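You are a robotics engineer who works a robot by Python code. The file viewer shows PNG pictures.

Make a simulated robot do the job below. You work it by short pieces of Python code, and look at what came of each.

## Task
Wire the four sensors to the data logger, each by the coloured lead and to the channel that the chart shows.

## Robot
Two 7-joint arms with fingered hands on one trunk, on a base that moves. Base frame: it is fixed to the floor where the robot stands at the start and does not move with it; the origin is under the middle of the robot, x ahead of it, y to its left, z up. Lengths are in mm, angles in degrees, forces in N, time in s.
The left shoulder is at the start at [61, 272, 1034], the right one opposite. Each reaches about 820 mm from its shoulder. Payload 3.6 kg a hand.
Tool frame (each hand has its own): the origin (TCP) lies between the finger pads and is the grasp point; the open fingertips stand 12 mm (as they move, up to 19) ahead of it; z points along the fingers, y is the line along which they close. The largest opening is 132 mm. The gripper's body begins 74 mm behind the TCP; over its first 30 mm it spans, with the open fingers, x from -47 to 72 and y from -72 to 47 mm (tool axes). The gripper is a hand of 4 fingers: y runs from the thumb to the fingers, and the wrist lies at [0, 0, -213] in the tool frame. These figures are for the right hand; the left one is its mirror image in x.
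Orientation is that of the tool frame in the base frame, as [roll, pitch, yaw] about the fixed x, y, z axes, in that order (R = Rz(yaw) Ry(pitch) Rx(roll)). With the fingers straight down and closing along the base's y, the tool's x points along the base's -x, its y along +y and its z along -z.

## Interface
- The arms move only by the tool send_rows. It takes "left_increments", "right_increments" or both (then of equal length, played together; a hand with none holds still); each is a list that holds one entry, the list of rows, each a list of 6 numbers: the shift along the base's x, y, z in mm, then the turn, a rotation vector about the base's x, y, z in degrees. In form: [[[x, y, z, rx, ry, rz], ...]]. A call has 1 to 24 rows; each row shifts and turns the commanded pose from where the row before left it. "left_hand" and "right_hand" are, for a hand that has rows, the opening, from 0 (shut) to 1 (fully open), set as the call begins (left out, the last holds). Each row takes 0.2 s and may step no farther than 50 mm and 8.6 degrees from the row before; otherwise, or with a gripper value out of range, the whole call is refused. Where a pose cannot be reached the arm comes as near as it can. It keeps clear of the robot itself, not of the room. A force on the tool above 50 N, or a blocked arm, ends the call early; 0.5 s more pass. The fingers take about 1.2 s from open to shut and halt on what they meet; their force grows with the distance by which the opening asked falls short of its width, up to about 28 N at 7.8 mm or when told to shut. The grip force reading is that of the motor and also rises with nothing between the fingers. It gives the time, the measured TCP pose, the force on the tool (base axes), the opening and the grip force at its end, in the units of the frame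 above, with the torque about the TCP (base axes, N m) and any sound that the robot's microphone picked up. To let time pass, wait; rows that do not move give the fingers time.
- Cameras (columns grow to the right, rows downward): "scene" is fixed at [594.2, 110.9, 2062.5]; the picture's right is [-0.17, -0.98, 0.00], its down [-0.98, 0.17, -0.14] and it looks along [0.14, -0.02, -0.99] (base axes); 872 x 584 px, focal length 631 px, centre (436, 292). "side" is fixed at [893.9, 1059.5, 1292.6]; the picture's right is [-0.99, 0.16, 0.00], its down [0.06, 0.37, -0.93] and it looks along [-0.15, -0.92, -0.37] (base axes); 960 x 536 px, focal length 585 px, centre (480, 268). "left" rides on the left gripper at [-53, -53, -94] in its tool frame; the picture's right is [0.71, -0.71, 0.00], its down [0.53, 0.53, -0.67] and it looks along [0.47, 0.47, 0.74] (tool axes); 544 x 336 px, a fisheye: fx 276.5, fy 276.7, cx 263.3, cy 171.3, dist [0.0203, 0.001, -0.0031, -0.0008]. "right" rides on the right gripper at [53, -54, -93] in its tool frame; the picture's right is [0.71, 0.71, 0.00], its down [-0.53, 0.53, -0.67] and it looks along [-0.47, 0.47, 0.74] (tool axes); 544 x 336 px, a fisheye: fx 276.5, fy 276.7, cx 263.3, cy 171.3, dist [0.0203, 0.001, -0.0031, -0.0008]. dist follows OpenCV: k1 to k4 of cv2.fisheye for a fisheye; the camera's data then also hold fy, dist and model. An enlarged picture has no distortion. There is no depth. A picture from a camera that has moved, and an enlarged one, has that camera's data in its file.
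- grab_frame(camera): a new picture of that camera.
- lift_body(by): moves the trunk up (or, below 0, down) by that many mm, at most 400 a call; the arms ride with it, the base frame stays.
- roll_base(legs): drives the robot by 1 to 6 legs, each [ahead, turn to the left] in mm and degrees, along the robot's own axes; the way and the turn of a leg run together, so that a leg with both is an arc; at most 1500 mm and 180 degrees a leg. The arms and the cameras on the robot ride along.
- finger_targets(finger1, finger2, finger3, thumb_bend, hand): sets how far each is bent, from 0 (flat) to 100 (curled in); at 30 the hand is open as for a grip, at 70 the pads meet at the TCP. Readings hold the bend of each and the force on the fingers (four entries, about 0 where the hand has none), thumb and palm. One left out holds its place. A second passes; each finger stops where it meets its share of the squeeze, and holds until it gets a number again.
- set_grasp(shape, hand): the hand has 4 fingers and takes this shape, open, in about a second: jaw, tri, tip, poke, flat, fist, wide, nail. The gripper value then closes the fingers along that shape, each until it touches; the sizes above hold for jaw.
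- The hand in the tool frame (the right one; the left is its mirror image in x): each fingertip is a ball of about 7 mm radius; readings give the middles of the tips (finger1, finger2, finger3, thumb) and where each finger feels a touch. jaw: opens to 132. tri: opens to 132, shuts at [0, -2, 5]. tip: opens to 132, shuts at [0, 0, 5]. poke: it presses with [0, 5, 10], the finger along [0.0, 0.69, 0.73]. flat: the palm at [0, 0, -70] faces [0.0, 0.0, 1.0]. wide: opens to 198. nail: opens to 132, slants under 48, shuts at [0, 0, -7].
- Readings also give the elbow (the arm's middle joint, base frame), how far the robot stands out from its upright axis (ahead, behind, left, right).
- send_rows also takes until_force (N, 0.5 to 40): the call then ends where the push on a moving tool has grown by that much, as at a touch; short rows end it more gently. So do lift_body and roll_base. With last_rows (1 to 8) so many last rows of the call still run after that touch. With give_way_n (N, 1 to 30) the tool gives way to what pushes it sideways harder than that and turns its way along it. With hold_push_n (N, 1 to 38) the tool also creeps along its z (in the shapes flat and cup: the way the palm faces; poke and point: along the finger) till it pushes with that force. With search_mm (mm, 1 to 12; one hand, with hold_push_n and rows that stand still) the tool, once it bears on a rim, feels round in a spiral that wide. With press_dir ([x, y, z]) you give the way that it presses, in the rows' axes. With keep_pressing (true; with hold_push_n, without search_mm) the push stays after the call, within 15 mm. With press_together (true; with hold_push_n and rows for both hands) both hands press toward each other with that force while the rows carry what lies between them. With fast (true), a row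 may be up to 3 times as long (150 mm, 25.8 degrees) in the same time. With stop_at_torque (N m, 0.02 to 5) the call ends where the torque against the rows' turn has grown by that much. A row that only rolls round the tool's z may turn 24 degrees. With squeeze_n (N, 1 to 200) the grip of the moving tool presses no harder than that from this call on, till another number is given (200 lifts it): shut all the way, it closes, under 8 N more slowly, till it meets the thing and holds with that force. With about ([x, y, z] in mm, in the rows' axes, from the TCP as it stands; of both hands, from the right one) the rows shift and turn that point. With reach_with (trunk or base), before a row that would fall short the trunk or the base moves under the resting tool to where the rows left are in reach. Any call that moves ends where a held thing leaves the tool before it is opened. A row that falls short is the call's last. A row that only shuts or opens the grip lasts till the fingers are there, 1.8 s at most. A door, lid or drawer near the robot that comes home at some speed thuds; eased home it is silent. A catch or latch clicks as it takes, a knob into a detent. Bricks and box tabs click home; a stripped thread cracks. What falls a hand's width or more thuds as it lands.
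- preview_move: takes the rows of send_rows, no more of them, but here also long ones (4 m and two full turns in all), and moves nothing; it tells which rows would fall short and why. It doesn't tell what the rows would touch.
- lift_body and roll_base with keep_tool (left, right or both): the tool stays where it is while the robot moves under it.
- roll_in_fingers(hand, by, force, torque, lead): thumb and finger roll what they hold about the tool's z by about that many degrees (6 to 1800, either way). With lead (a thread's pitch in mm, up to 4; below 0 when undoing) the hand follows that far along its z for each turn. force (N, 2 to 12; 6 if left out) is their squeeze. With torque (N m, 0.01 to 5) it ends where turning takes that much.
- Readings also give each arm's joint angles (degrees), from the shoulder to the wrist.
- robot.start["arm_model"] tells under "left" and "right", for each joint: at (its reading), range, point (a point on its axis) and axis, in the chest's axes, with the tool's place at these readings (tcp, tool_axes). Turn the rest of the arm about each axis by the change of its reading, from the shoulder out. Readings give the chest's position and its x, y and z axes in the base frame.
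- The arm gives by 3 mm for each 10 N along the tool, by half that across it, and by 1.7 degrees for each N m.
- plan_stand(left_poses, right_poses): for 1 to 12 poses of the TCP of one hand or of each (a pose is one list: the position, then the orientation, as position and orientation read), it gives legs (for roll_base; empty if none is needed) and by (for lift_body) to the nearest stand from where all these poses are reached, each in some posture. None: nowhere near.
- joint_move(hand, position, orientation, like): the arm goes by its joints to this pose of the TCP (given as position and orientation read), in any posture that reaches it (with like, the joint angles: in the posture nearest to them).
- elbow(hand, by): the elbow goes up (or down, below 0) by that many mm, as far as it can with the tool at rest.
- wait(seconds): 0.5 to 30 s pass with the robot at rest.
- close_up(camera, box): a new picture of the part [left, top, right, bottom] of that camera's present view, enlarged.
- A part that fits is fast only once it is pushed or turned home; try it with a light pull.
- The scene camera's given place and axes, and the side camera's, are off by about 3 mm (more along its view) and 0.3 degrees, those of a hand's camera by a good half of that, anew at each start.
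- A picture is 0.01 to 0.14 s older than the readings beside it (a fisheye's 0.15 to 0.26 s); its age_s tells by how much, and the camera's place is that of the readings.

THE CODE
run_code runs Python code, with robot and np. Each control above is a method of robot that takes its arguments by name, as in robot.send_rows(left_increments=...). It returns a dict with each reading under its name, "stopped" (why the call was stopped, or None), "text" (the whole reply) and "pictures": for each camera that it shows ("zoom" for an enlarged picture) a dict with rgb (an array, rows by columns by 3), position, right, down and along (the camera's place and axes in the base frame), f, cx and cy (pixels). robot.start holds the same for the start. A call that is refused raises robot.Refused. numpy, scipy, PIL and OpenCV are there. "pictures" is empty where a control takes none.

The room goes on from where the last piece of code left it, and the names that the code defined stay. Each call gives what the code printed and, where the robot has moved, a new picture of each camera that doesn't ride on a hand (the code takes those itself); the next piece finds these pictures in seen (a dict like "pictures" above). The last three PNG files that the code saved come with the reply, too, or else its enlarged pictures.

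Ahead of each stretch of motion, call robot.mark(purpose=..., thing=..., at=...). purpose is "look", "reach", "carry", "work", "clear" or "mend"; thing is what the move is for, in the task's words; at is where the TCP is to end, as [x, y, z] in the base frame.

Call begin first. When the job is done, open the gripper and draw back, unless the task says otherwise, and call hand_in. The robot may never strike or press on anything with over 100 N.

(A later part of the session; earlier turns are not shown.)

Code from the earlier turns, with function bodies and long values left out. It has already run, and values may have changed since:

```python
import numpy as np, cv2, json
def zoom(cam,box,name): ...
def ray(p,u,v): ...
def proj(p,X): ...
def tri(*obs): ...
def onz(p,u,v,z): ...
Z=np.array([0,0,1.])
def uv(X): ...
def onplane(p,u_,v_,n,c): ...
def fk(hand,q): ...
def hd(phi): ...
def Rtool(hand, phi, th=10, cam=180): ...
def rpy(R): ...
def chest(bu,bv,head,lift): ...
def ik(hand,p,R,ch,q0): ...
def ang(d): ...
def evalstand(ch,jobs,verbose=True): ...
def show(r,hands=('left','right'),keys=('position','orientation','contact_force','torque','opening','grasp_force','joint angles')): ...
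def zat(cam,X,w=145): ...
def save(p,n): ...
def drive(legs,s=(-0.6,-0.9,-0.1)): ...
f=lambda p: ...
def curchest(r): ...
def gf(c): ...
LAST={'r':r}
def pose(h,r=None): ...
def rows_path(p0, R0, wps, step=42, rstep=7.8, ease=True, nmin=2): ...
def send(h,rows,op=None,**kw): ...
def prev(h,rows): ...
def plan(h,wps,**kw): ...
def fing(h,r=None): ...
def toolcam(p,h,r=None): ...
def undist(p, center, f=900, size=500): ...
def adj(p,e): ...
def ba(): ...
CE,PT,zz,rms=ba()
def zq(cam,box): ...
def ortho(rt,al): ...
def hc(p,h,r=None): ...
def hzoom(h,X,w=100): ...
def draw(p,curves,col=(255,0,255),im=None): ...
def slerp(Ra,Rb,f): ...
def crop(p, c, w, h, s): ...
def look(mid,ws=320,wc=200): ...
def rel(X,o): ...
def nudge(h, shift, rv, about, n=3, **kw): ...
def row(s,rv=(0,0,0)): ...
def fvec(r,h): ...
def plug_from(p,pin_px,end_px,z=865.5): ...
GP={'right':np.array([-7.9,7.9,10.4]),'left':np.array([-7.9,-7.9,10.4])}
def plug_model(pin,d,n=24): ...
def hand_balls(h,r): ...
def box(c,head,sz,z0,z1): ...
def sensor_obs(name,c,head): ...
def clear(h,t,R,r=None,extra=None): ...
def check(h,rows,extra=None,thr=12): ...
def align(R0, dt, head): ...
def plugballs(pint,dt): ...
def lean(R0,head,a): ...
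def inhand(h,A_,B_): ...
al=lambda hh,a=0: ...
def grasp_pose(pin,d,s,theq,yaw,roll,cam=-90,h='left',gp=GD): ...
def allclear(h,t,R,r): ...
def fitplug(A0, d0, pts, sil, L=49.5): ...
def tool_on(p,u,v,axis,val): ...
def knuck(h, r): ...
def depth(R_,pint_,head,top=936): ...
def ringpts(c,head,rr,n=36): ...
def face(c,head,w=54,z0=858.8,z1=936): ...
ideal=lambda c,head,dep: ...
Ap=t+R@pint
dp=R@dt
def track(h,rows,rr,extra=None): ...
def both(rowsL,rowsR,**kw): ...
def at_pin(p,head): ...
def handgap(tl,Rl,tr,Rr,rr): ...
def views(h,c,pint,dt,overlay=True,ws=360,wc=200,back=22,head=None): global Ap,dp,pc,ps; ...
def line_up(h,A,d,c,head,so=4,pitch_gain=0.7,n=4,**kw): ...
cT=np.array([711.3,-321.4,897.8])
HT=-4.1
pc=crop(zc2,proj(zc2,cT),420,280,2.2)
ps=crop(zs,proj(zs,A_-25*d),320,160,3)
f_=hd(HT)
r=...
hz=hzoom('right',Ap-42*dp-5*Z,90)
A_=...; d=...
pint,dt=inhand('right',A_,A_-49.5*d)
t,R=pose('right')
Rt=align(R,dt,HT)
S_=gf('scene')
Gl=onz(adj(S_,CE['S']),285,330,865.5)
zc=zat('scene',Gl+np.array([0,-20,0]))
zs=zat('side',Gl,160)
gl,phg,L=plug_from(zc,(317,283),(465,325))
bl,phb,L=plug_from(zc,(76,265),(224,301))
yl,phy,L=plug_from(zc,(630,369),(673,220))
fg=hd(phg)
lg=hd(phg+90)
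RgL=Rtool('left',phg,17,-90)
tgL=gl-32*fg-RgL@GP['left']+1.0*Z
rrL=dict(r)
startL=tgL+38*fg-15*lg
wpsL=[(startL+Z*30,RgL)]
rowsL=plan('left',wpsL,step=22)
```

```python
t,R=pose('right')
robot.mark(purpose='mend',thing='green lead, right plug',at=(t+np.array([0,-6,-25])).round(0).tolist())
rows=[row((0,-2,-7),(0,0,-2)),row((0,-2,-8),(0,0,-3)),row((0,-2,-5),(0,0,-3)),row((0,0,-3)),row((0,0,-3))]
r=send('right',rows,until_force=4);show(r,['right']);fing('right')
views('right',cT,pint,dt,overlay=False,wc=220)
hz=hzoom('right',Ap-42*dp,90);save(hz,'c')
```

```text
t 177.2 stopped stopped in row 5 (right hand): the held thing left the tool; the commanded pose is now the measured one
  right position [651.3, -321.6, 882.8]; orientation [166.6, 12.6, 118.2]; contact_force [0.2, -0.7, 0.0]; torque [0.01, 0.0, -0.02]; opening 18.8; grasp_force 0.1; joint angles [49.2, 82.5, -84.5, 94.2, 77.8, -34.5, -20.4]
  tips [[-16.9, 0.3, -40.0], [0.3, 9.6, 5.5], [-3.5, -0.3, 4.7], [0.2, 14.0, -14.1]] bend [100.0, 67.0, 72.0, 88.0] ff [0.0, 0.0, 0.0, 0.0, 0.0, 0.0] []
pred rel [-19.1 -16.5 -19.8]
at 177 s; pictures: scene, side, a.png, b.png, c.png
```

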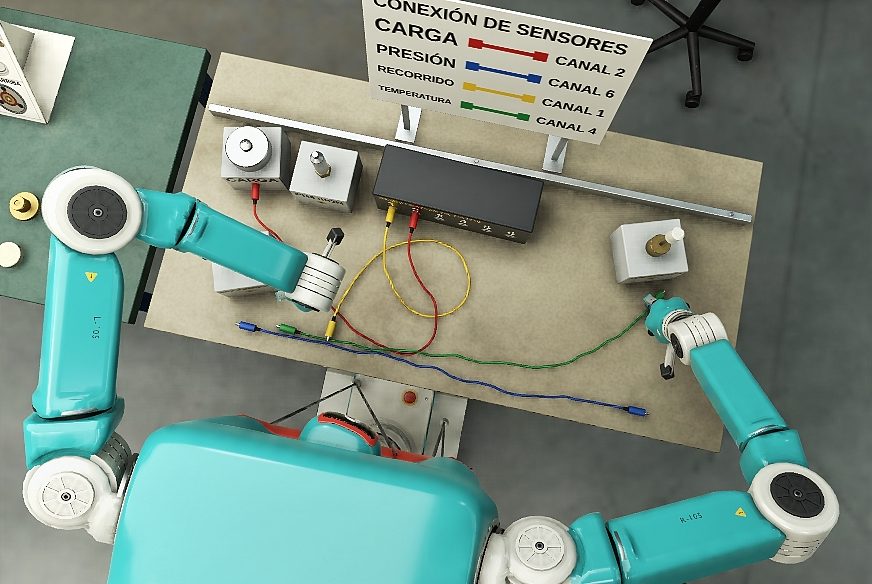

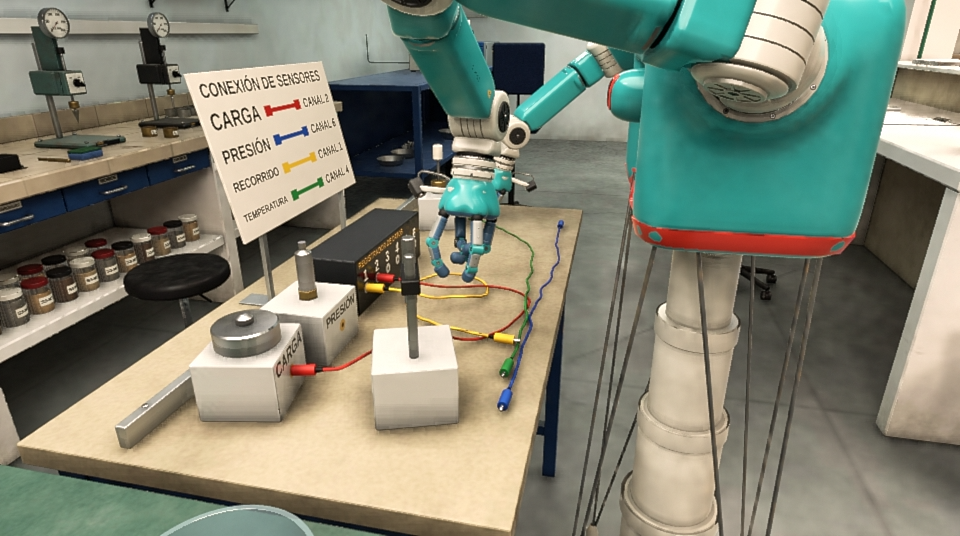

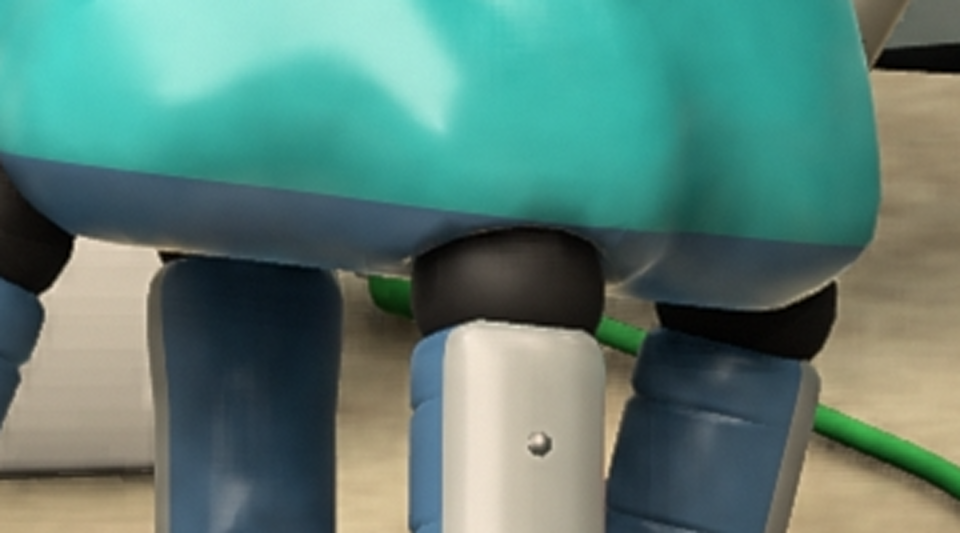

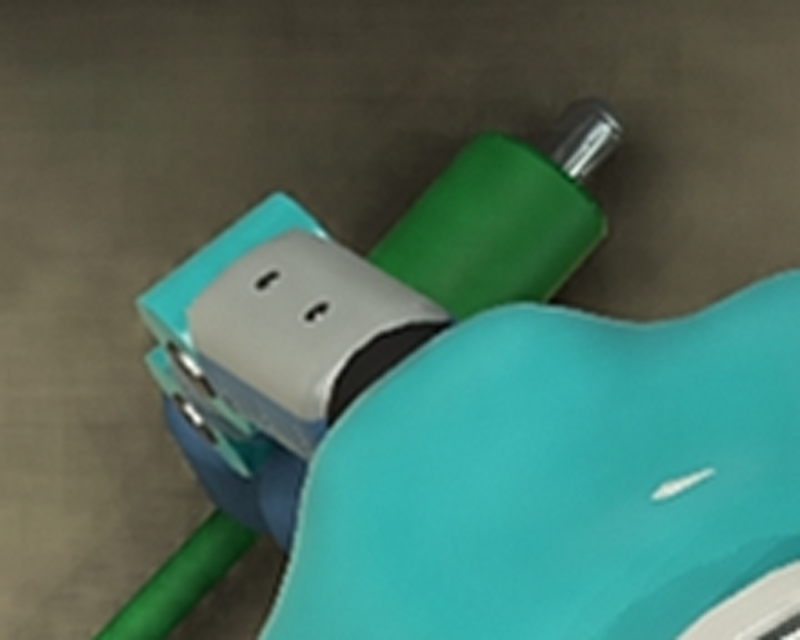

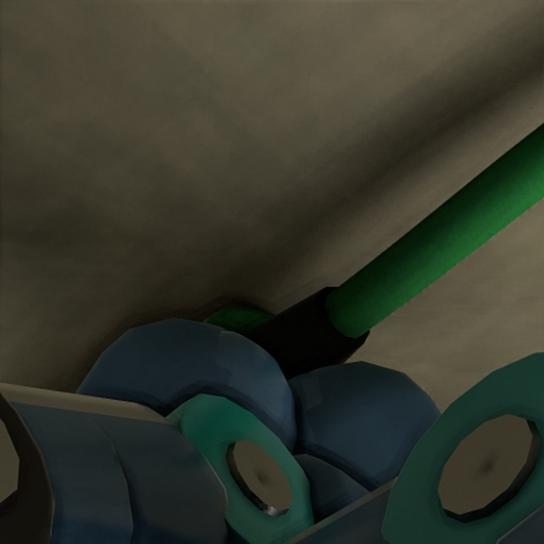

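```python
A0=onz(pc,611,105,864);print(A0)
A_,d=fitplug(A0,hd(-48),[(pc,611,105,0),(pc,548,183,10),(hz,348,312,49.5)],[(pc,470,143,7),(pc,375,253,7),(pc,605,235,7),(pc,555,297,7),(ps,380,309,7),(ps,405,317,7)])
print((A_-49.5*d).round(1))
save(draw(pc,plug_model(A_,d),(0,255,255)),'b');save(draw(hz,plug_model(A_,d),(0,255,255)),'c');save(draw(ps,plug_model(A_,d),(0,255,255)),'a')
t,R=pose('right')
for tp in r['right_fingertips'][1:3]: print((t+R@np.array(tp)).round(1))
```

```text
[ 688.3 -352.5  864. ]
pin [ 688.5 -352.5  864.8] heading -51.8 pitch -1.1 res [ 0.3 -0.3  0.1 -0.   0.4 -0.2  0.   0.1  0.  -0.   0.1 -0.2 -0.1 -0.2  0.1]
[ 657.9 -313.7  865.7]
[ 660.8 -316.9  879.7]
[ 654.1 -325.1  879. ]
at 177 s; pictures: b.png, c.png, a.png
```

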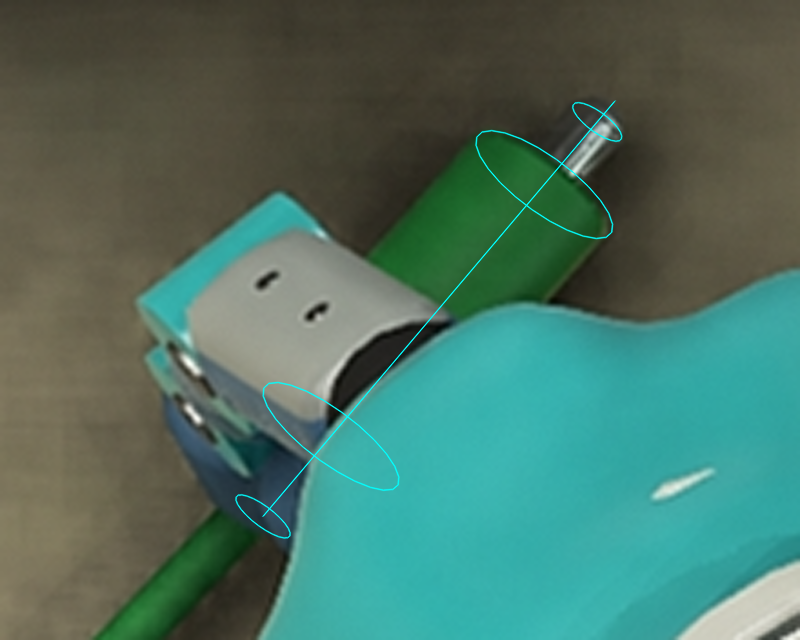

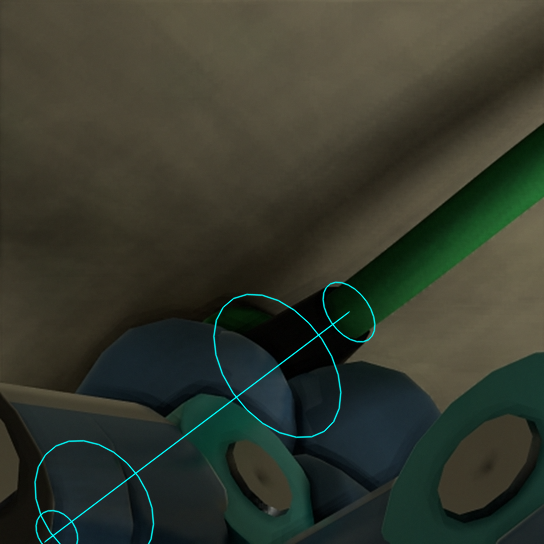

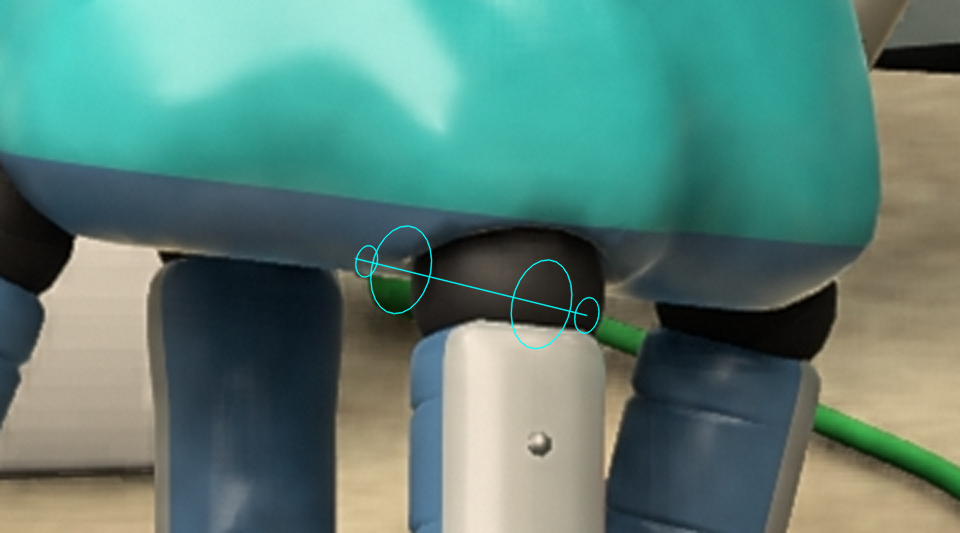

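```python
A_=np.array([688.5,-352.5,865.5]);ph=-51.8;d=hd(ph)
Rg=Rtool('right',ph,18);tg=A_-32.5*d-Rg@GP['right']+0.3*Z;print(tg)
rr=dict(r);rr['right_bend']=[100,59,59,89];rr['right_fingertips']=[[-18.5,0,-41],[0,25,5],[-25,0,5],[0,15,-15]]
print(allclear('right',tg,Rg,rr))
t,R=pose('right')
rowsR=plan('right',[(t+np.array([0,0,9]),slerp(R,Rg,0.2)),(tg+22*Z,Rg)],step=12,rstep=6)
wpsL=[(np.array([752,345,950.]),slerp(pose('left')[1],RgL,0.7)),(startL+Z*28,RgL)]
rowsL=plan('left',wpsL,step=18);track('left',rowsL,rrL);print(len(rowsL),len(rowsR))
robot.mark(purpose='mend',thing='green lead, right plug',at=tg.round(0).tolist())
r=both(rowsL,rowsR);show(r)
r=robot.finger_targets(finger2=59,finger3=59,hand='right');LAST['r']=r;fing('right')
hz=hzoom('right',A_-28*d,110);save(draw(hz,plug_model(A_,d),(0,255,255)),'b')
zs=zat('side',A_-25*d,160);ps=crop(zs,proj(zs,A_-25*d),360,200,2.6);save(draw(ps,plug_model(A_,d)+[ringpts(cT,HT,10)],(0,255,255)),'a')
```

```text
[ 659.84 -316.08  872.24]
{'temp': -1.1}
[755. 374. 912.] {'rec': 13.2}
[756. 377. 907.] {'rec': 11.1}
[757. 379. 904.] {'rec': 9.9}
[758. 381. 901.] {'rec': 8.2}
9 7
t 179.4 stopped None
  left position [758.6, 382.3, 901.6]; orientation [167.7, 11.8, -161.9]; contact_force [-0.2, -1.1, 0.1]; torque [-0.02, 0.02, 0.0]; opening 37.5; grasp_force 0.0; joint angles [93.7, 31.7, -122.1, 123.1, -106.6, 62.3, 62.8]
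  right position [659.5, -315.4, 893.3]; orientation [167.1, 12.8, 81.7]; contact_force [0.0, 0.5, -0.2]; torque [-0.01, -0.02, 0.0]; opening 18.5; grasp_force 0.0; joint angles [49.8, 79.0, -79.6, 98.6, 61.4, -51.5, 30.5]
  tips [[-17.8, -0.3, -41.0], [0.7, 24.5, 4.7], [-24.0, -0.1, 5.3], [0.0, 14.1, -14.1]] bend [100.0, 59.0, 60.0, 87.0] ff [0.0, 0.0, 0.0, 0.0, 0.0, 0.0] []
at 181 s; pictures: scene, side, b.png, a.png
```

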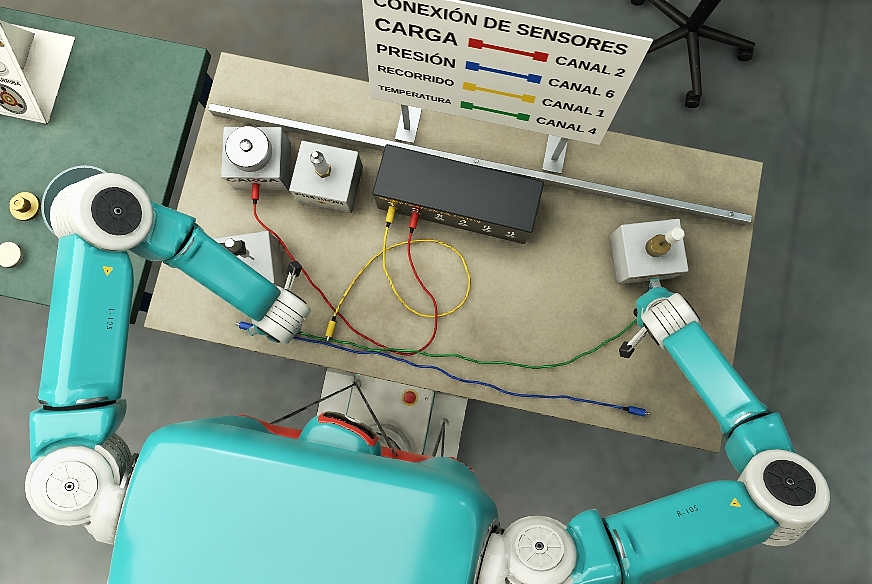

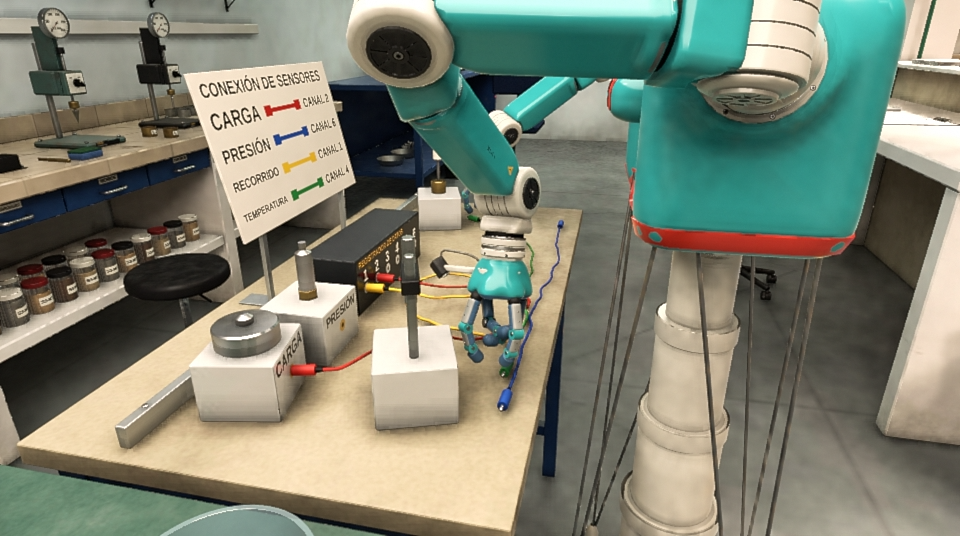

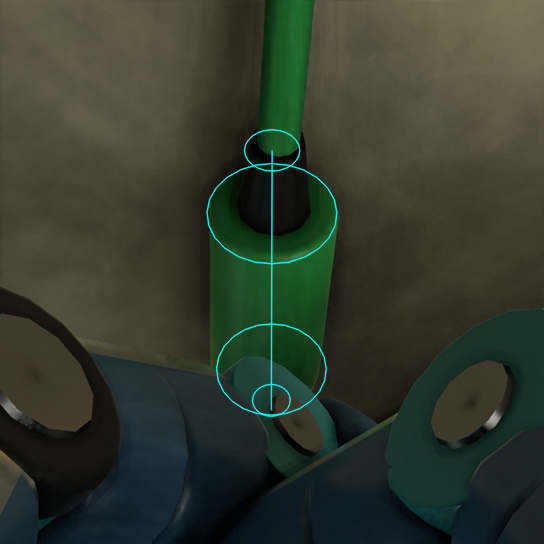

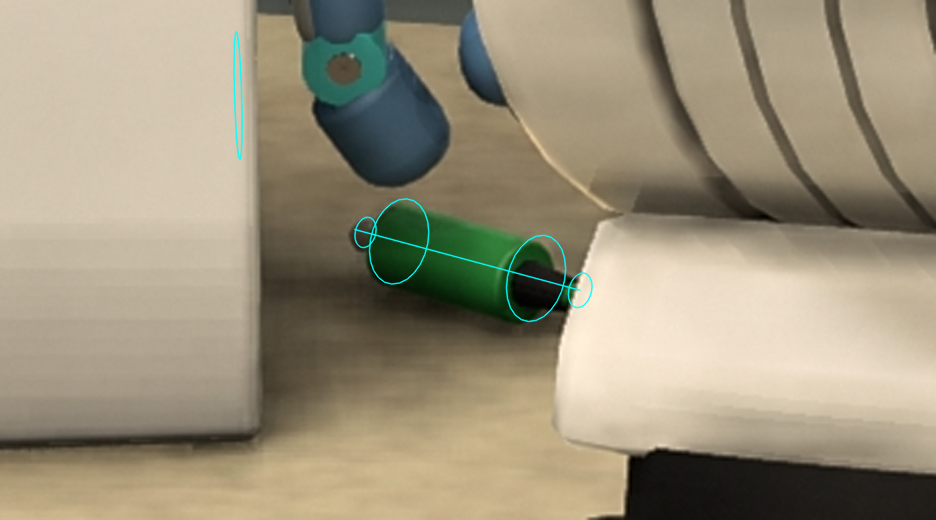

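```python
r=send('right',[row((0.2,-0.2,-7)),row((0.2,-0.2,-9)),row((0,-0.2,-4.7))]);show(r,['right'])
r=robot.finger_targets(finger2=71,finger3=71,hand='right');LAST['r']=r;show(r,['right']);fing('right')
hz=hzoom('right',A_-42*d,80);save(draw(hz,plug_model(A_,d),(0,255,255)),'b')
zs=zat('side',A_-25*d,160);ps=crop(zs,proj(zs,A_-25*d),360,200,2.6);save(draw(ps,plug_model(A_,d)+[ringpts(cT,HT,10)],(0,255,255)),'a')
zc=zat('scene',A_-20*d);pc=crop(zc,proj(zc,A_-20*d),220,180,3.6);save(draw(pc,plug_model(A_,d),(0,255,255)),'c')
```

```text
t 181.6 stopped None
  right position [660.6, -318.0, 873.3]; orientation [167.2, 12.7, 81.8]; contact_force [-1.1, 0.4, 0.1]; torque [0.01, 0.02, -0.03]; opening 20.5; grasp_force 0.0; joint angles [48.2, 76.5, -80.0, 95.8, 59.8, -49.8, 30.8]
t 182.9 stopped None
  right position [660.6, -316.8, 876.3]; orientation [166.8, 13.0, 81.6]; contact_force [-0.5, -0.7, 5.4]; torque [-0.07, -0.03, 0.02]; opening 19.8; grasp_force 7.6; joint angles [48.4, 76.8, -79.9, 96.1, 59.6, -50.0, 31.1]
  tips [[-17.1, 0.1, -40.1], [-0.1, 15.1, 9.8], [-14.8, 0.2, 8.3], [-0.8, 14.0, -13.8]] bend [100.0, 63.0, 63.0, 91.0] ff [0.1, 6.8, 8.5, 0.0, 0.0, 0.1] [('right_touch', [None, [-1.3, 12.5, 10.3], [-12.3, 2.6, 10.8], None])]
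at 183 s; pictures: scene, side, b.png, a.png, c.png
```

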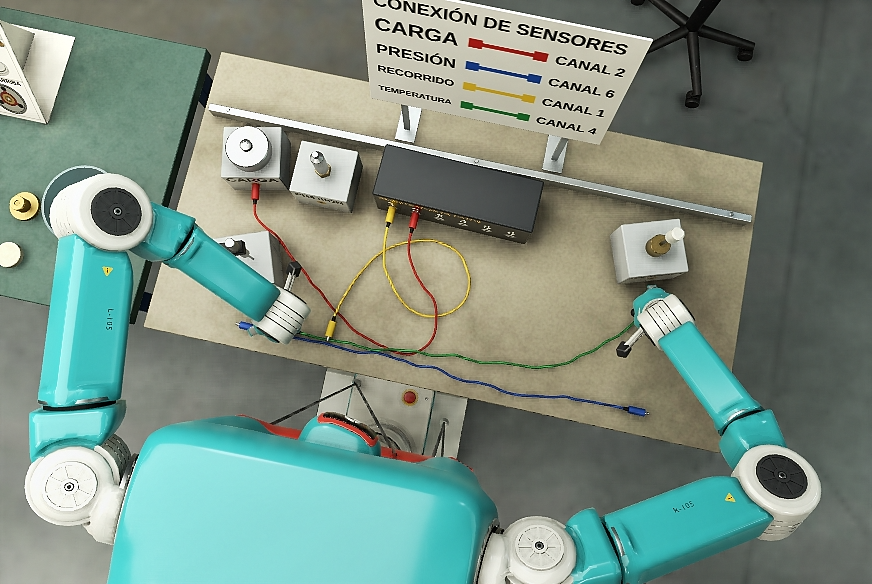

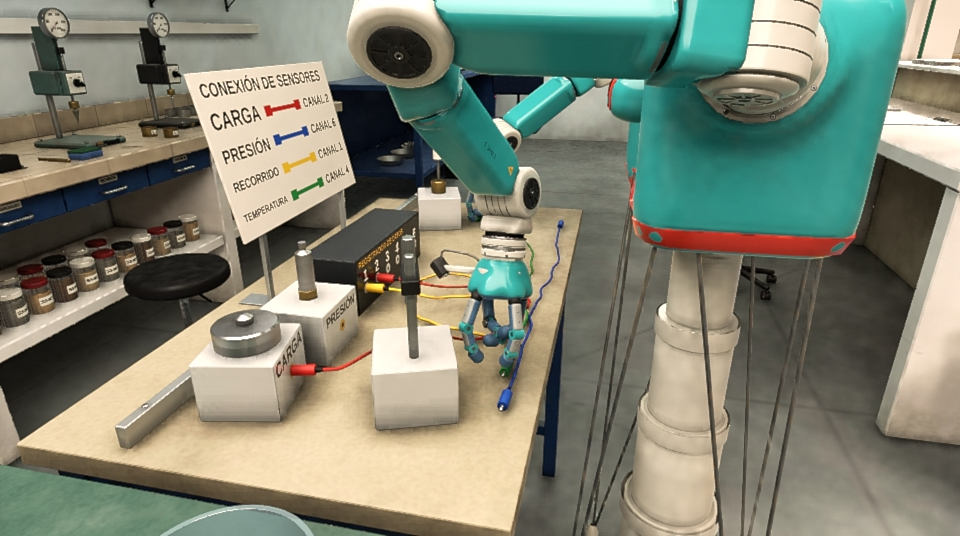

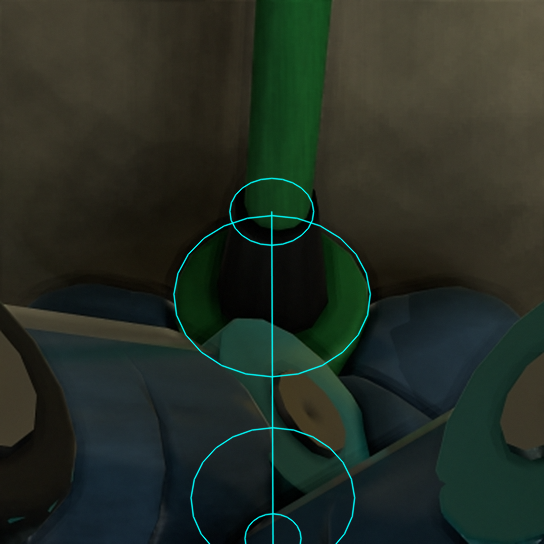

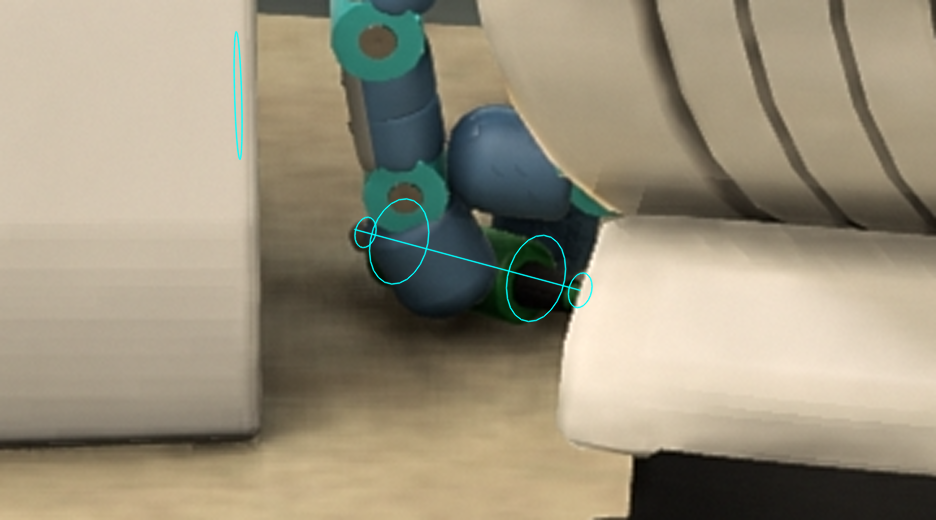

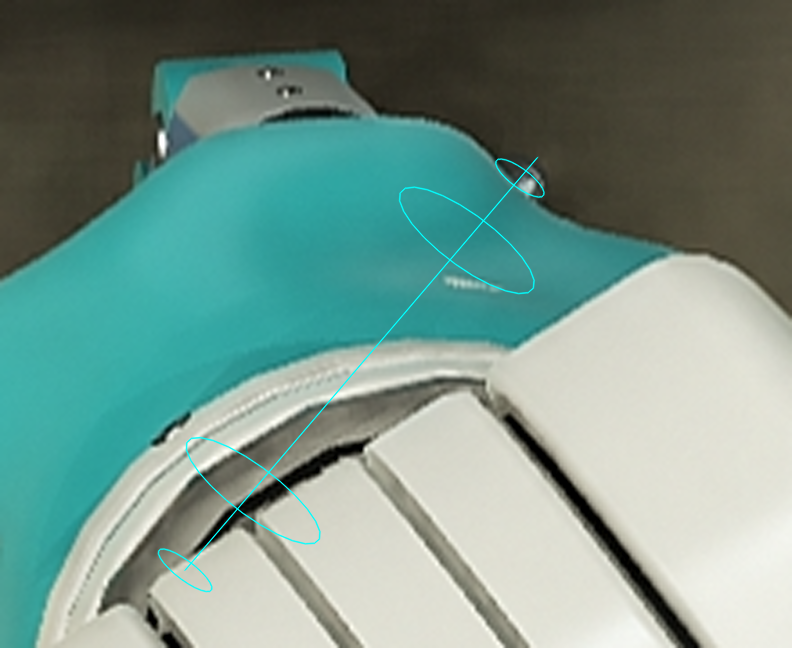

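```python
t,R=pose('right')
dt=R.T@hd(-51.8);pint=R.T@(A_+np.array([0,0,1.0])-t);print(pint,dt)
wps=[(t+np.array([-1,0,14]),slerp(R,align(R,dt,HT),0.15)),at_pin(cT-9*f_+1.5*Z,HT+3)]
rowsR=plan('right',wps,step=12,rstep=7);print(len(rowsR));track('right',rowsR,r)
robot.mark(purpose='carry',thing='green lead, right plug to TEMPERATURA',at=wps[-1][0].round(0).tolist())
r=send('right',rowsR);show(r,['right']);fing('right')
views('right',cT,pint,dt,overlay=False,ws=300,wc=160,back=10)
hz=hzoom('right',Ap-42*dp,80);save(hz,'c')
```

```text
[-28.24  28.16  23.63] [-0.67  0.67  0.32]
9
[ 660. -317.  880.] {'temp': 7.1}
[ 660. -317.  883.] {'temp': 7.5}
[ 660. -317.  887.] {'temp': 8.3}
[ 659. -317.  892.] {'temp': 9.2}
[ 659. -317.  894.] {'temp': 10.2}
[ 659. -317.  897.] {'temp': 11.3}
[ 659. -317.  899.] {'temp': 12.5}
[ 658. -317.  901.] {'temp': 13.8}
t 184.9 stopped stopped in row 9 (right hand): the held thing left the tool; the commanded pose is now the measured one
  right position [656.6, -318.1, 905.4]; orientation [167.2, 12.5, 124.7]; contact_force [1.2, -0.4, 0.3]; torque [0.01, -0.01, -0.02]; opening 19.3; grasp_force 0.0; joint angles [52.3, 84.9, -84.1, 95.9, 84.0, -37.4, -30.7]
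  tips [[-17.1, 0.1, -40.1], [-0.3, 10.8, 7.3], [-5.6, 0.5, 6.7], [-0.8, 14.0, -13.8]] bend [100.0, 66.0, 70.0, 90.0] ff [0.0, 0.1, 0.0, 0.1, 0.0, 0.0] []
pred rel [-9.8 -4.4 -2.7]
at 185 s; pictures: scene, side, a.png, b.png, c.png
```

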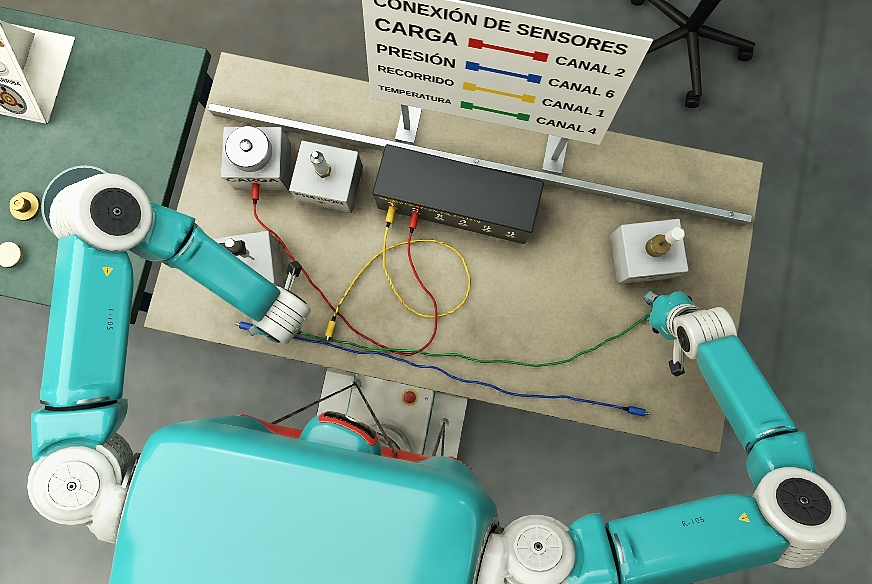

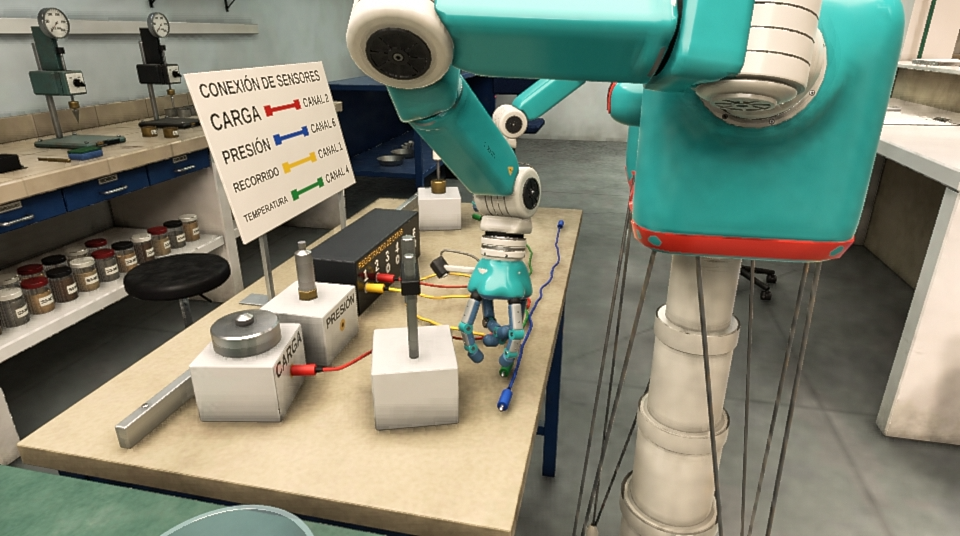

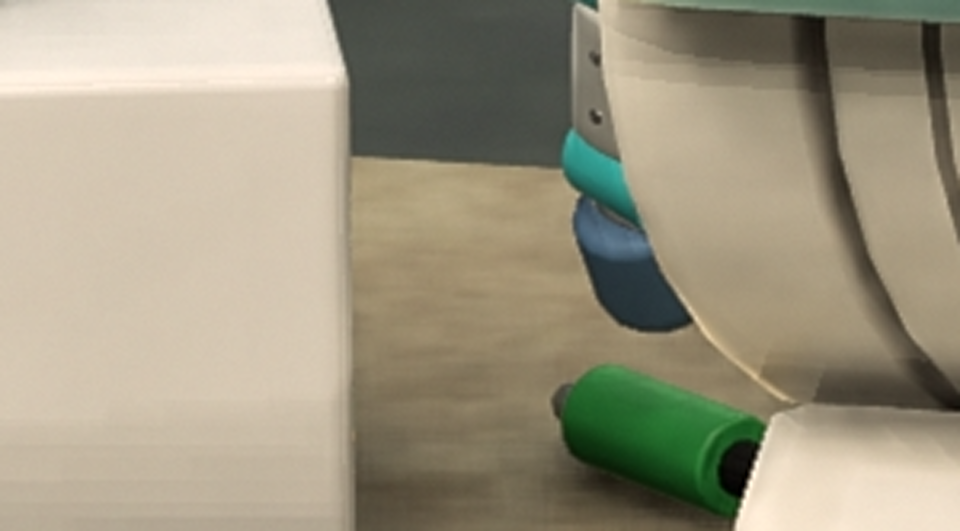

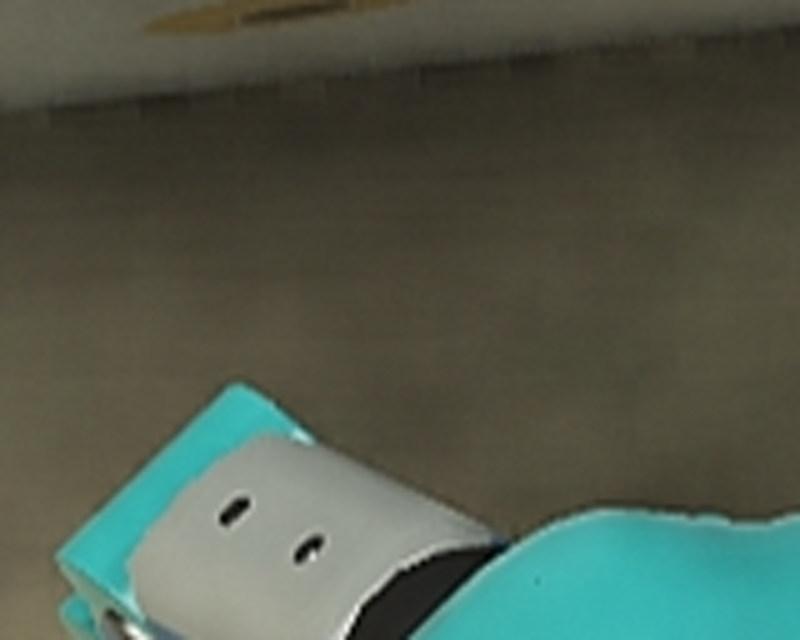

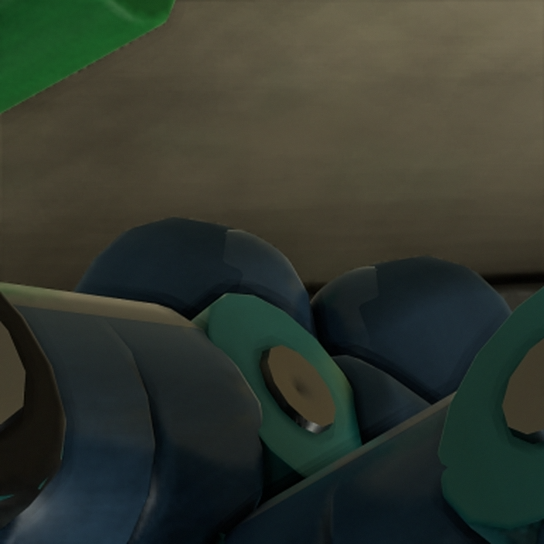

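```python
g=hc(gf('right'),'right');save(cv2.resize(g['rgb'],None,fx=2,fy=2),'a')
X=np.array([660,-332,865.5]);hz=hzoom('right',X,130);save(hz,'b')
zs=zat('side',X,160);ps=crop(zs,proj(zs,X),300,166,3.2);save(ps,'c')
```

```text
at 185 s; pictures: a.png, b.png, c.png
```

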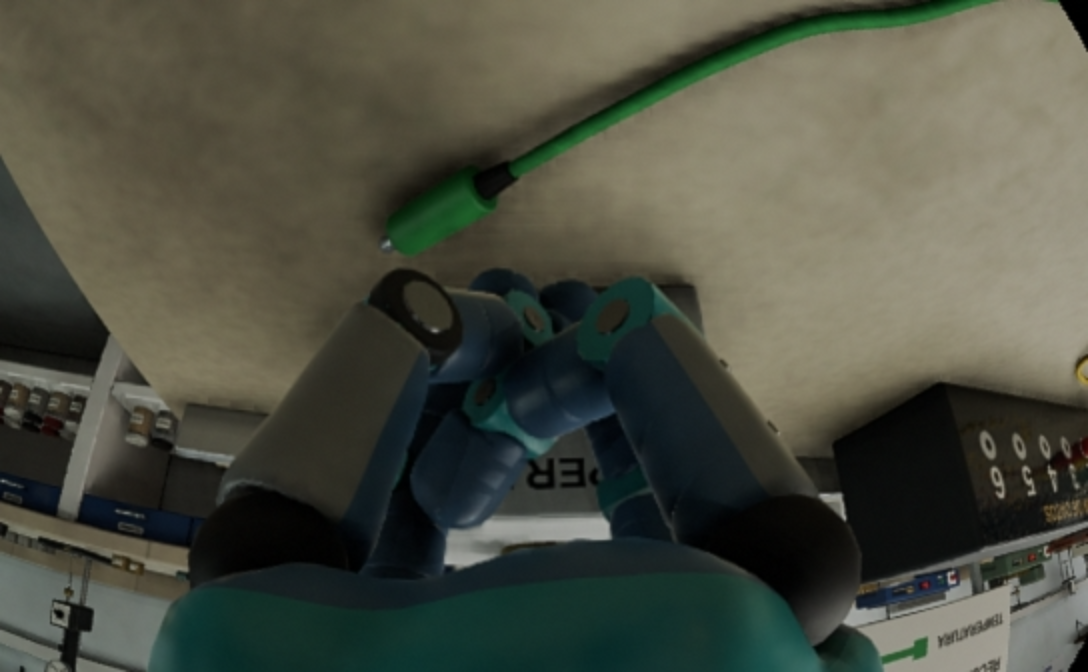

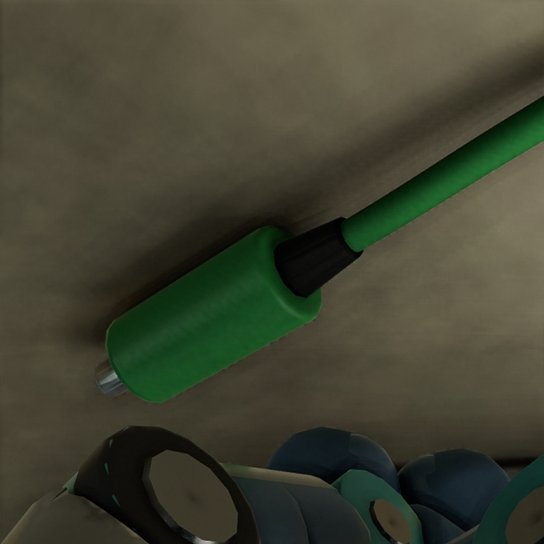

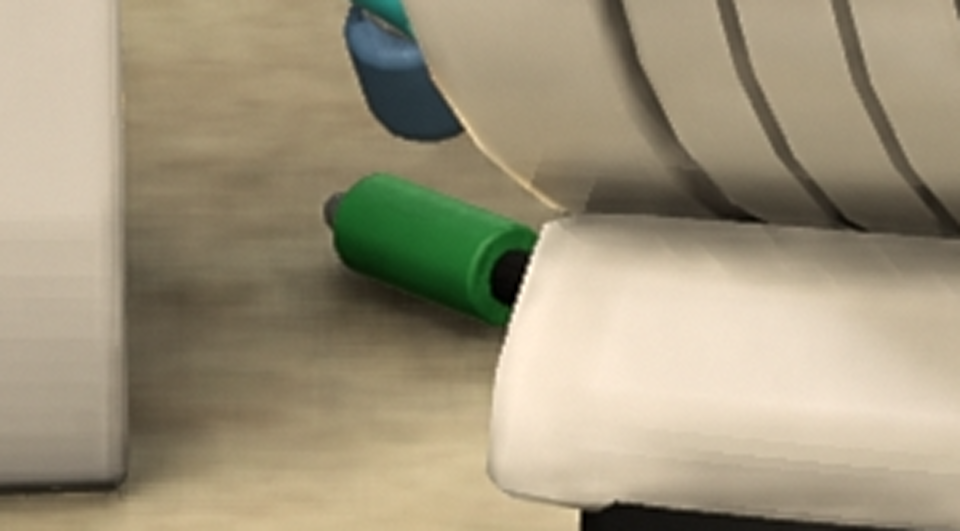

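```python
A0=onz(hz,99,385,865.5)
A_,d=fitplug(A0,hd(-58),[(hz,99,385,0.3),(hz,352,235,49.5),(hz,293,271,40),(ps,329,209,0.3),(ps,508,273,40)],[(hz,115,318,7),(hz,255,232,7),(hz,170,399,7),(hz,310,322,7),(ps,390,174,7),(ps,510,222,7),(ps,360,272,7),(ps,480,319,7)])
save(draw(hz,plug_model(A_,d),(0,255,255)),'b')
ph=ang(d);d=hd(ph);A_[2]=865.5
TH=12
def lowest(R_,rad=19.5,z=8.0):
    # lowest fingertip point under the TCP (front pair)
    return min((R_@np.array(p))[2] for p in ([4.3,rad,z+8.1],[-rad,-4.3,z+8.1]))
Rg=Rtool('right',ph,TH);tg=A_-33*d-Rg@np.array([-7.4,7.4,10.0]);print(tg,lowest(Rg,25,5.3),lowest(Rg,19.5,7.5),lowest(Rg,14.5,8.7))
print(allclear('right',tg,Rg,rr))
```

```text
pin [ 674.9 -365.3  864.5] heading -62.6 pitch 0.2 res [-0.   0.5 -0.3  0.4 -0.7  0.4  0.1  0.   0.  -0.3 -0.1  0.4 -0.3  0.2 -0.5  0.3  0.1  0.2  0.1 -0.2 -0.4 -0.3 -0.4]
[ 654.1  -325.05  873.11] -10.063951484003386 -13.024462921176351 -14.933318874382907
{'temp': 1.5}
at 185 s; pictures: b.png
```

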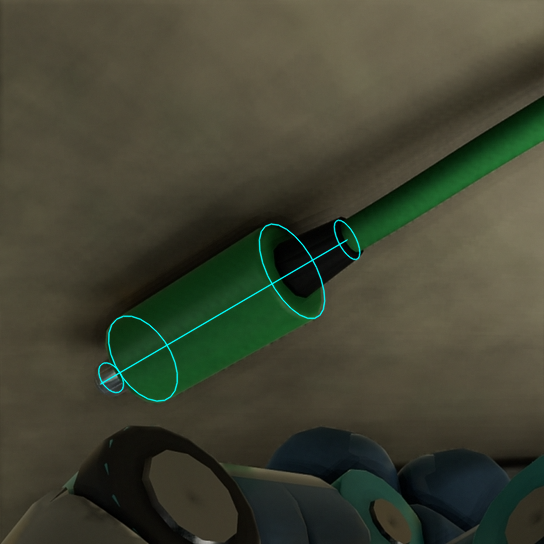

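```python
robot.mark(purpose='mend',thing='green lead, right plug',at=tg.round(0).tolist())
r=robot.finger_targets(finger2=59,finger3=60,hand='right');LAST['r']=r;fing('right')
t,R=pose('right')
rowsR=plan('right',[(tg+np.array([-1,0,20]),Rg),(tg+np.array([0,0,1]),Rg)],step=10,rstep=7.8)
track('right',rowsR,r)
r=send('right',rowsR);show(r,['right'])
r=send('right',[row((0,0,-1.2))]*8,until_force=1.5);show(r,['right']);fing('right')
hz=hzoom('right',A_-42*d,80);save(draw(hz,plug_model(A_,d),(0,255,255)),'b')
zs=zat('side',A_-25*d,160);ps=crop(zs,proj(zs,A_-25*d),300,166,3.2);save(draw(ps,plug_model(A_,d),(0,255,255)),'a')
```

```text
tips [[-17.9, 0.1, -40.3], [0.5, 25.1, 5.4], [-23.5, 0.8, 4.8], [-0.8, 14.0, -13.8]] bend [100.0, 59.0, 60.0, 87.0] ff [0.0, 0.0, 0.1, 0.2, 0.0, 0.1] []
[ 655. -320.  905.] {'temp': 14.3}
[ 655. -321.  905.] {'temp': 12.7}
[ 655. -322.  904.] {'temp': 11.2}
[ 654. -322.  904.] {'temp': 9.9}
[ 654. -323.  903.] {'temp': 8.6}
[ 654. -323.  902.] {'temp': 7.1}
[ 653. -324.  901.] {'temp': 5.6}
[ 653. -324.  900.] {'temp': 4.4}
[ 653. -324.  899.] {'temp': 3.4}
[ 653. -325.  897.] {'temp': 2.8}
[ 653. -325.  896.] {'temp': 2.5}
[ 653. -325.  894.] {'temp': 2.5}
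[ 653. -325.  891.] {'temp': 2.4}
[ 653. -325.  887.] {'temp': 2.3}
[ 654. -325.  883.] {'temp': 2.0}
[ 654. -325.  878.] {'temp': 1.8}
[ 654. -325.  876.] {'temp': 1.6}
[ 654. -325.  874.] {'temp': 1.5}
t 188.6 stopped None
  right position [654.0, -325.2, 873.8]; orientation [171.6, 8.8, 71.7]; contact_force [0.1, 1.0, 0.6]; torque [0.01, -0.01, 0.01]; opening 20.0; grasp_force 0.0; joint angles [53.4, 76.1, -83.9, 90.8, 72.2, -52.8, 32.0]
t 190.2 stopped stopped in row 5 (right hand): the force on the tool changed by as much as was asked; the commanded pose now lies on the row's line, as far along as the tool got
  right position [654.5, -325.8, 869.8]; orientation [171.5, 8.8, 71.7]; contact_force [-0.1, 0.4, 1.8]; torque [0.0, -0.03, 0.01]; opening 20.4; grasp_force 0.9; joint angles [53.0, 75.7, -83.9, 90.3, 71.9, -52.4, 32.1]
  tips [[-17.9, 0.1, -40.3], [0.5, 25.1, 5.4], [-23.5, 0.8, 4.8], [-0.5, 13.6, -13.9]] bend [100.0, 59.0, 60.0, 87.0] ff [0.0, 1.1, 0.9, 0.0, 0.0, 0.0] [('right_touch', [None, [4.1, 24.5, 12.1], [-22.6, -4.0, 11.9], None])]
at 190 s; pictures: scene, side, b.png, a.png
```

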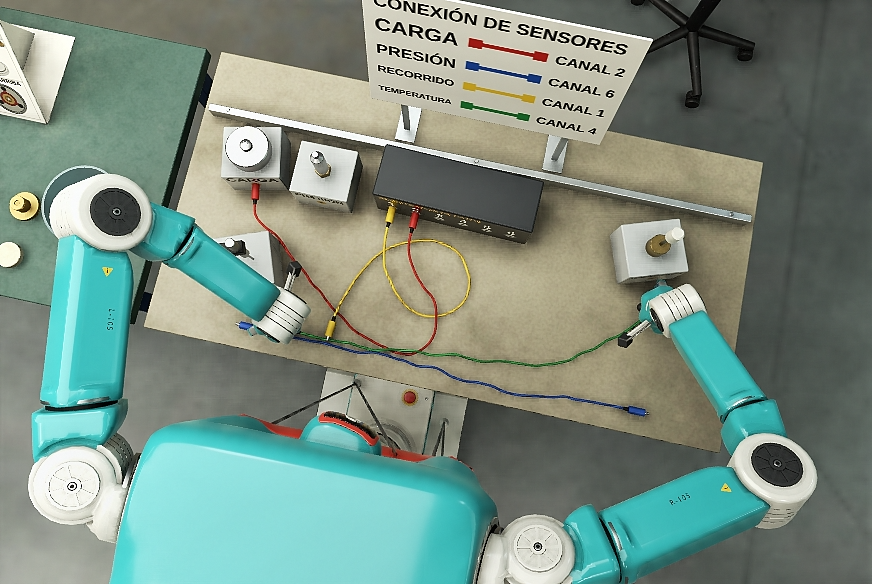

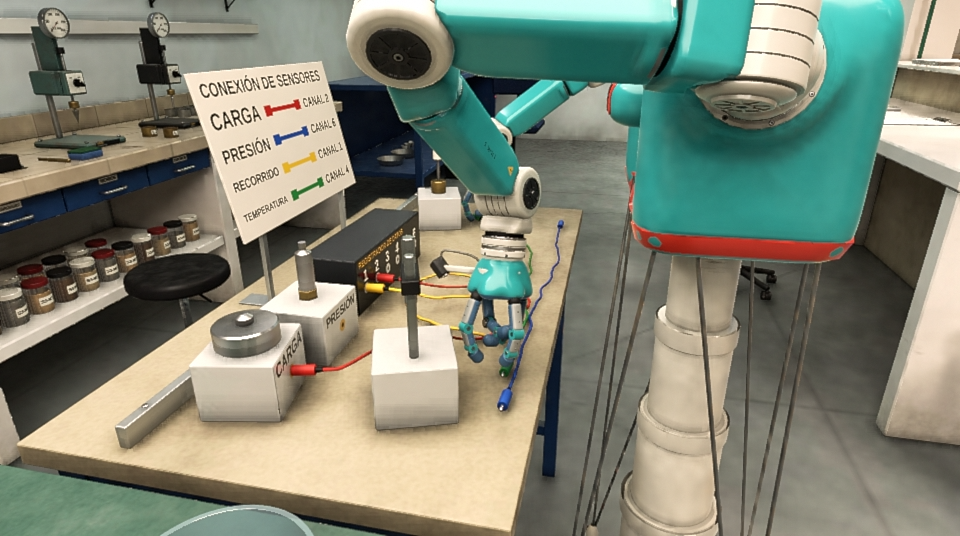

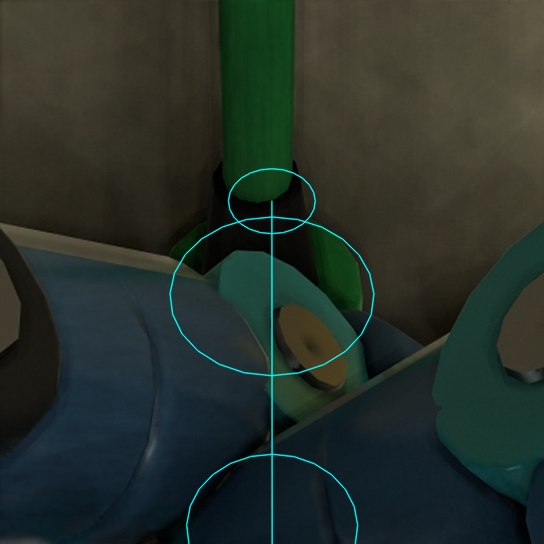

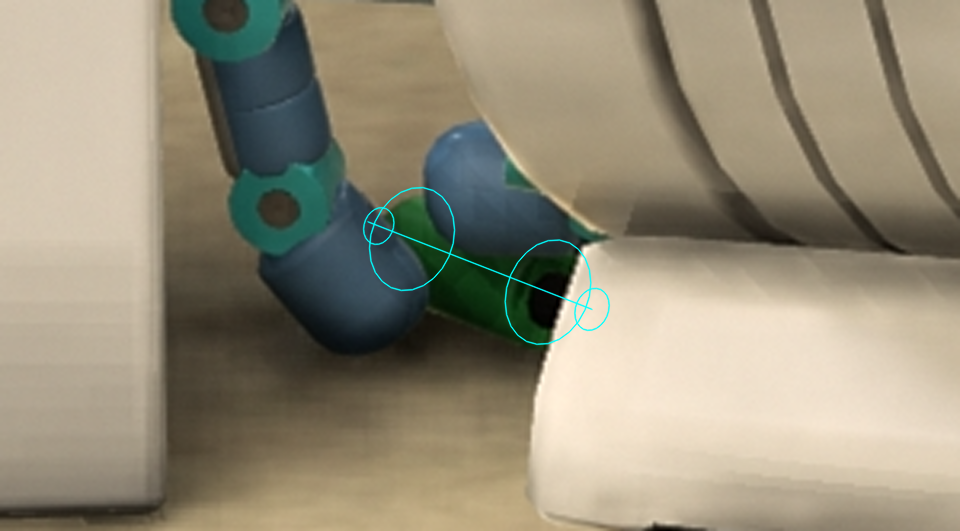

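```python
r=send('right',[row((0,0,2.2))]);print(r['right_position'],r['right_contact_force'])
r=robot.finger_targets(finger2=72,finger3=72,hand='right');LAST['r']=r;show(r,['right']);fing('right')
hz=hzoom('right',A_-42*d,80);save(draw(hz,plug_model(A_,d),(0,255,255)),'b')
zs=zat('side',A_-25*d,160);ps=crop(zs,proj(zs,A_-25*d),300,166,3.2);save(draw(ps,plug_model(A_,d),(0,255,255)),'a')
```

```text
[652.6, -326.2, 870.4] [-0.4, 0.4, 0.0]
t 192.3 stopped None
  right position [655.3, -326.2, 875.4]; orientation [171.1, 8.7, 71.8]; contact_force [0.8, -1.3, 7.6]; torque [-0.09, -0.07, 0.02]; opening 20.1; grasp_force 9.2; joint angles [53.2, 76.2, -83.6, 90.9, 71.8, -52.5, 32.3]
  tips [[-17.9, 0.1, -40.3], [-0.2, 16.1, 9.6], [-14.9, -0.5, 9.9], [-0.5, 13.6, -13.9]] bend [100.0, 62.0, 63.0, 89.0] ff [0.0, 9.5, 9.2, 0.1, 0.0, 0.0] [('right_touch', [None, [-1.2, 14.0, 11.8], [-12.2, 2.2, 11.0], None])]
at 192 s; pictures: scene, side, b.png, a.png
```

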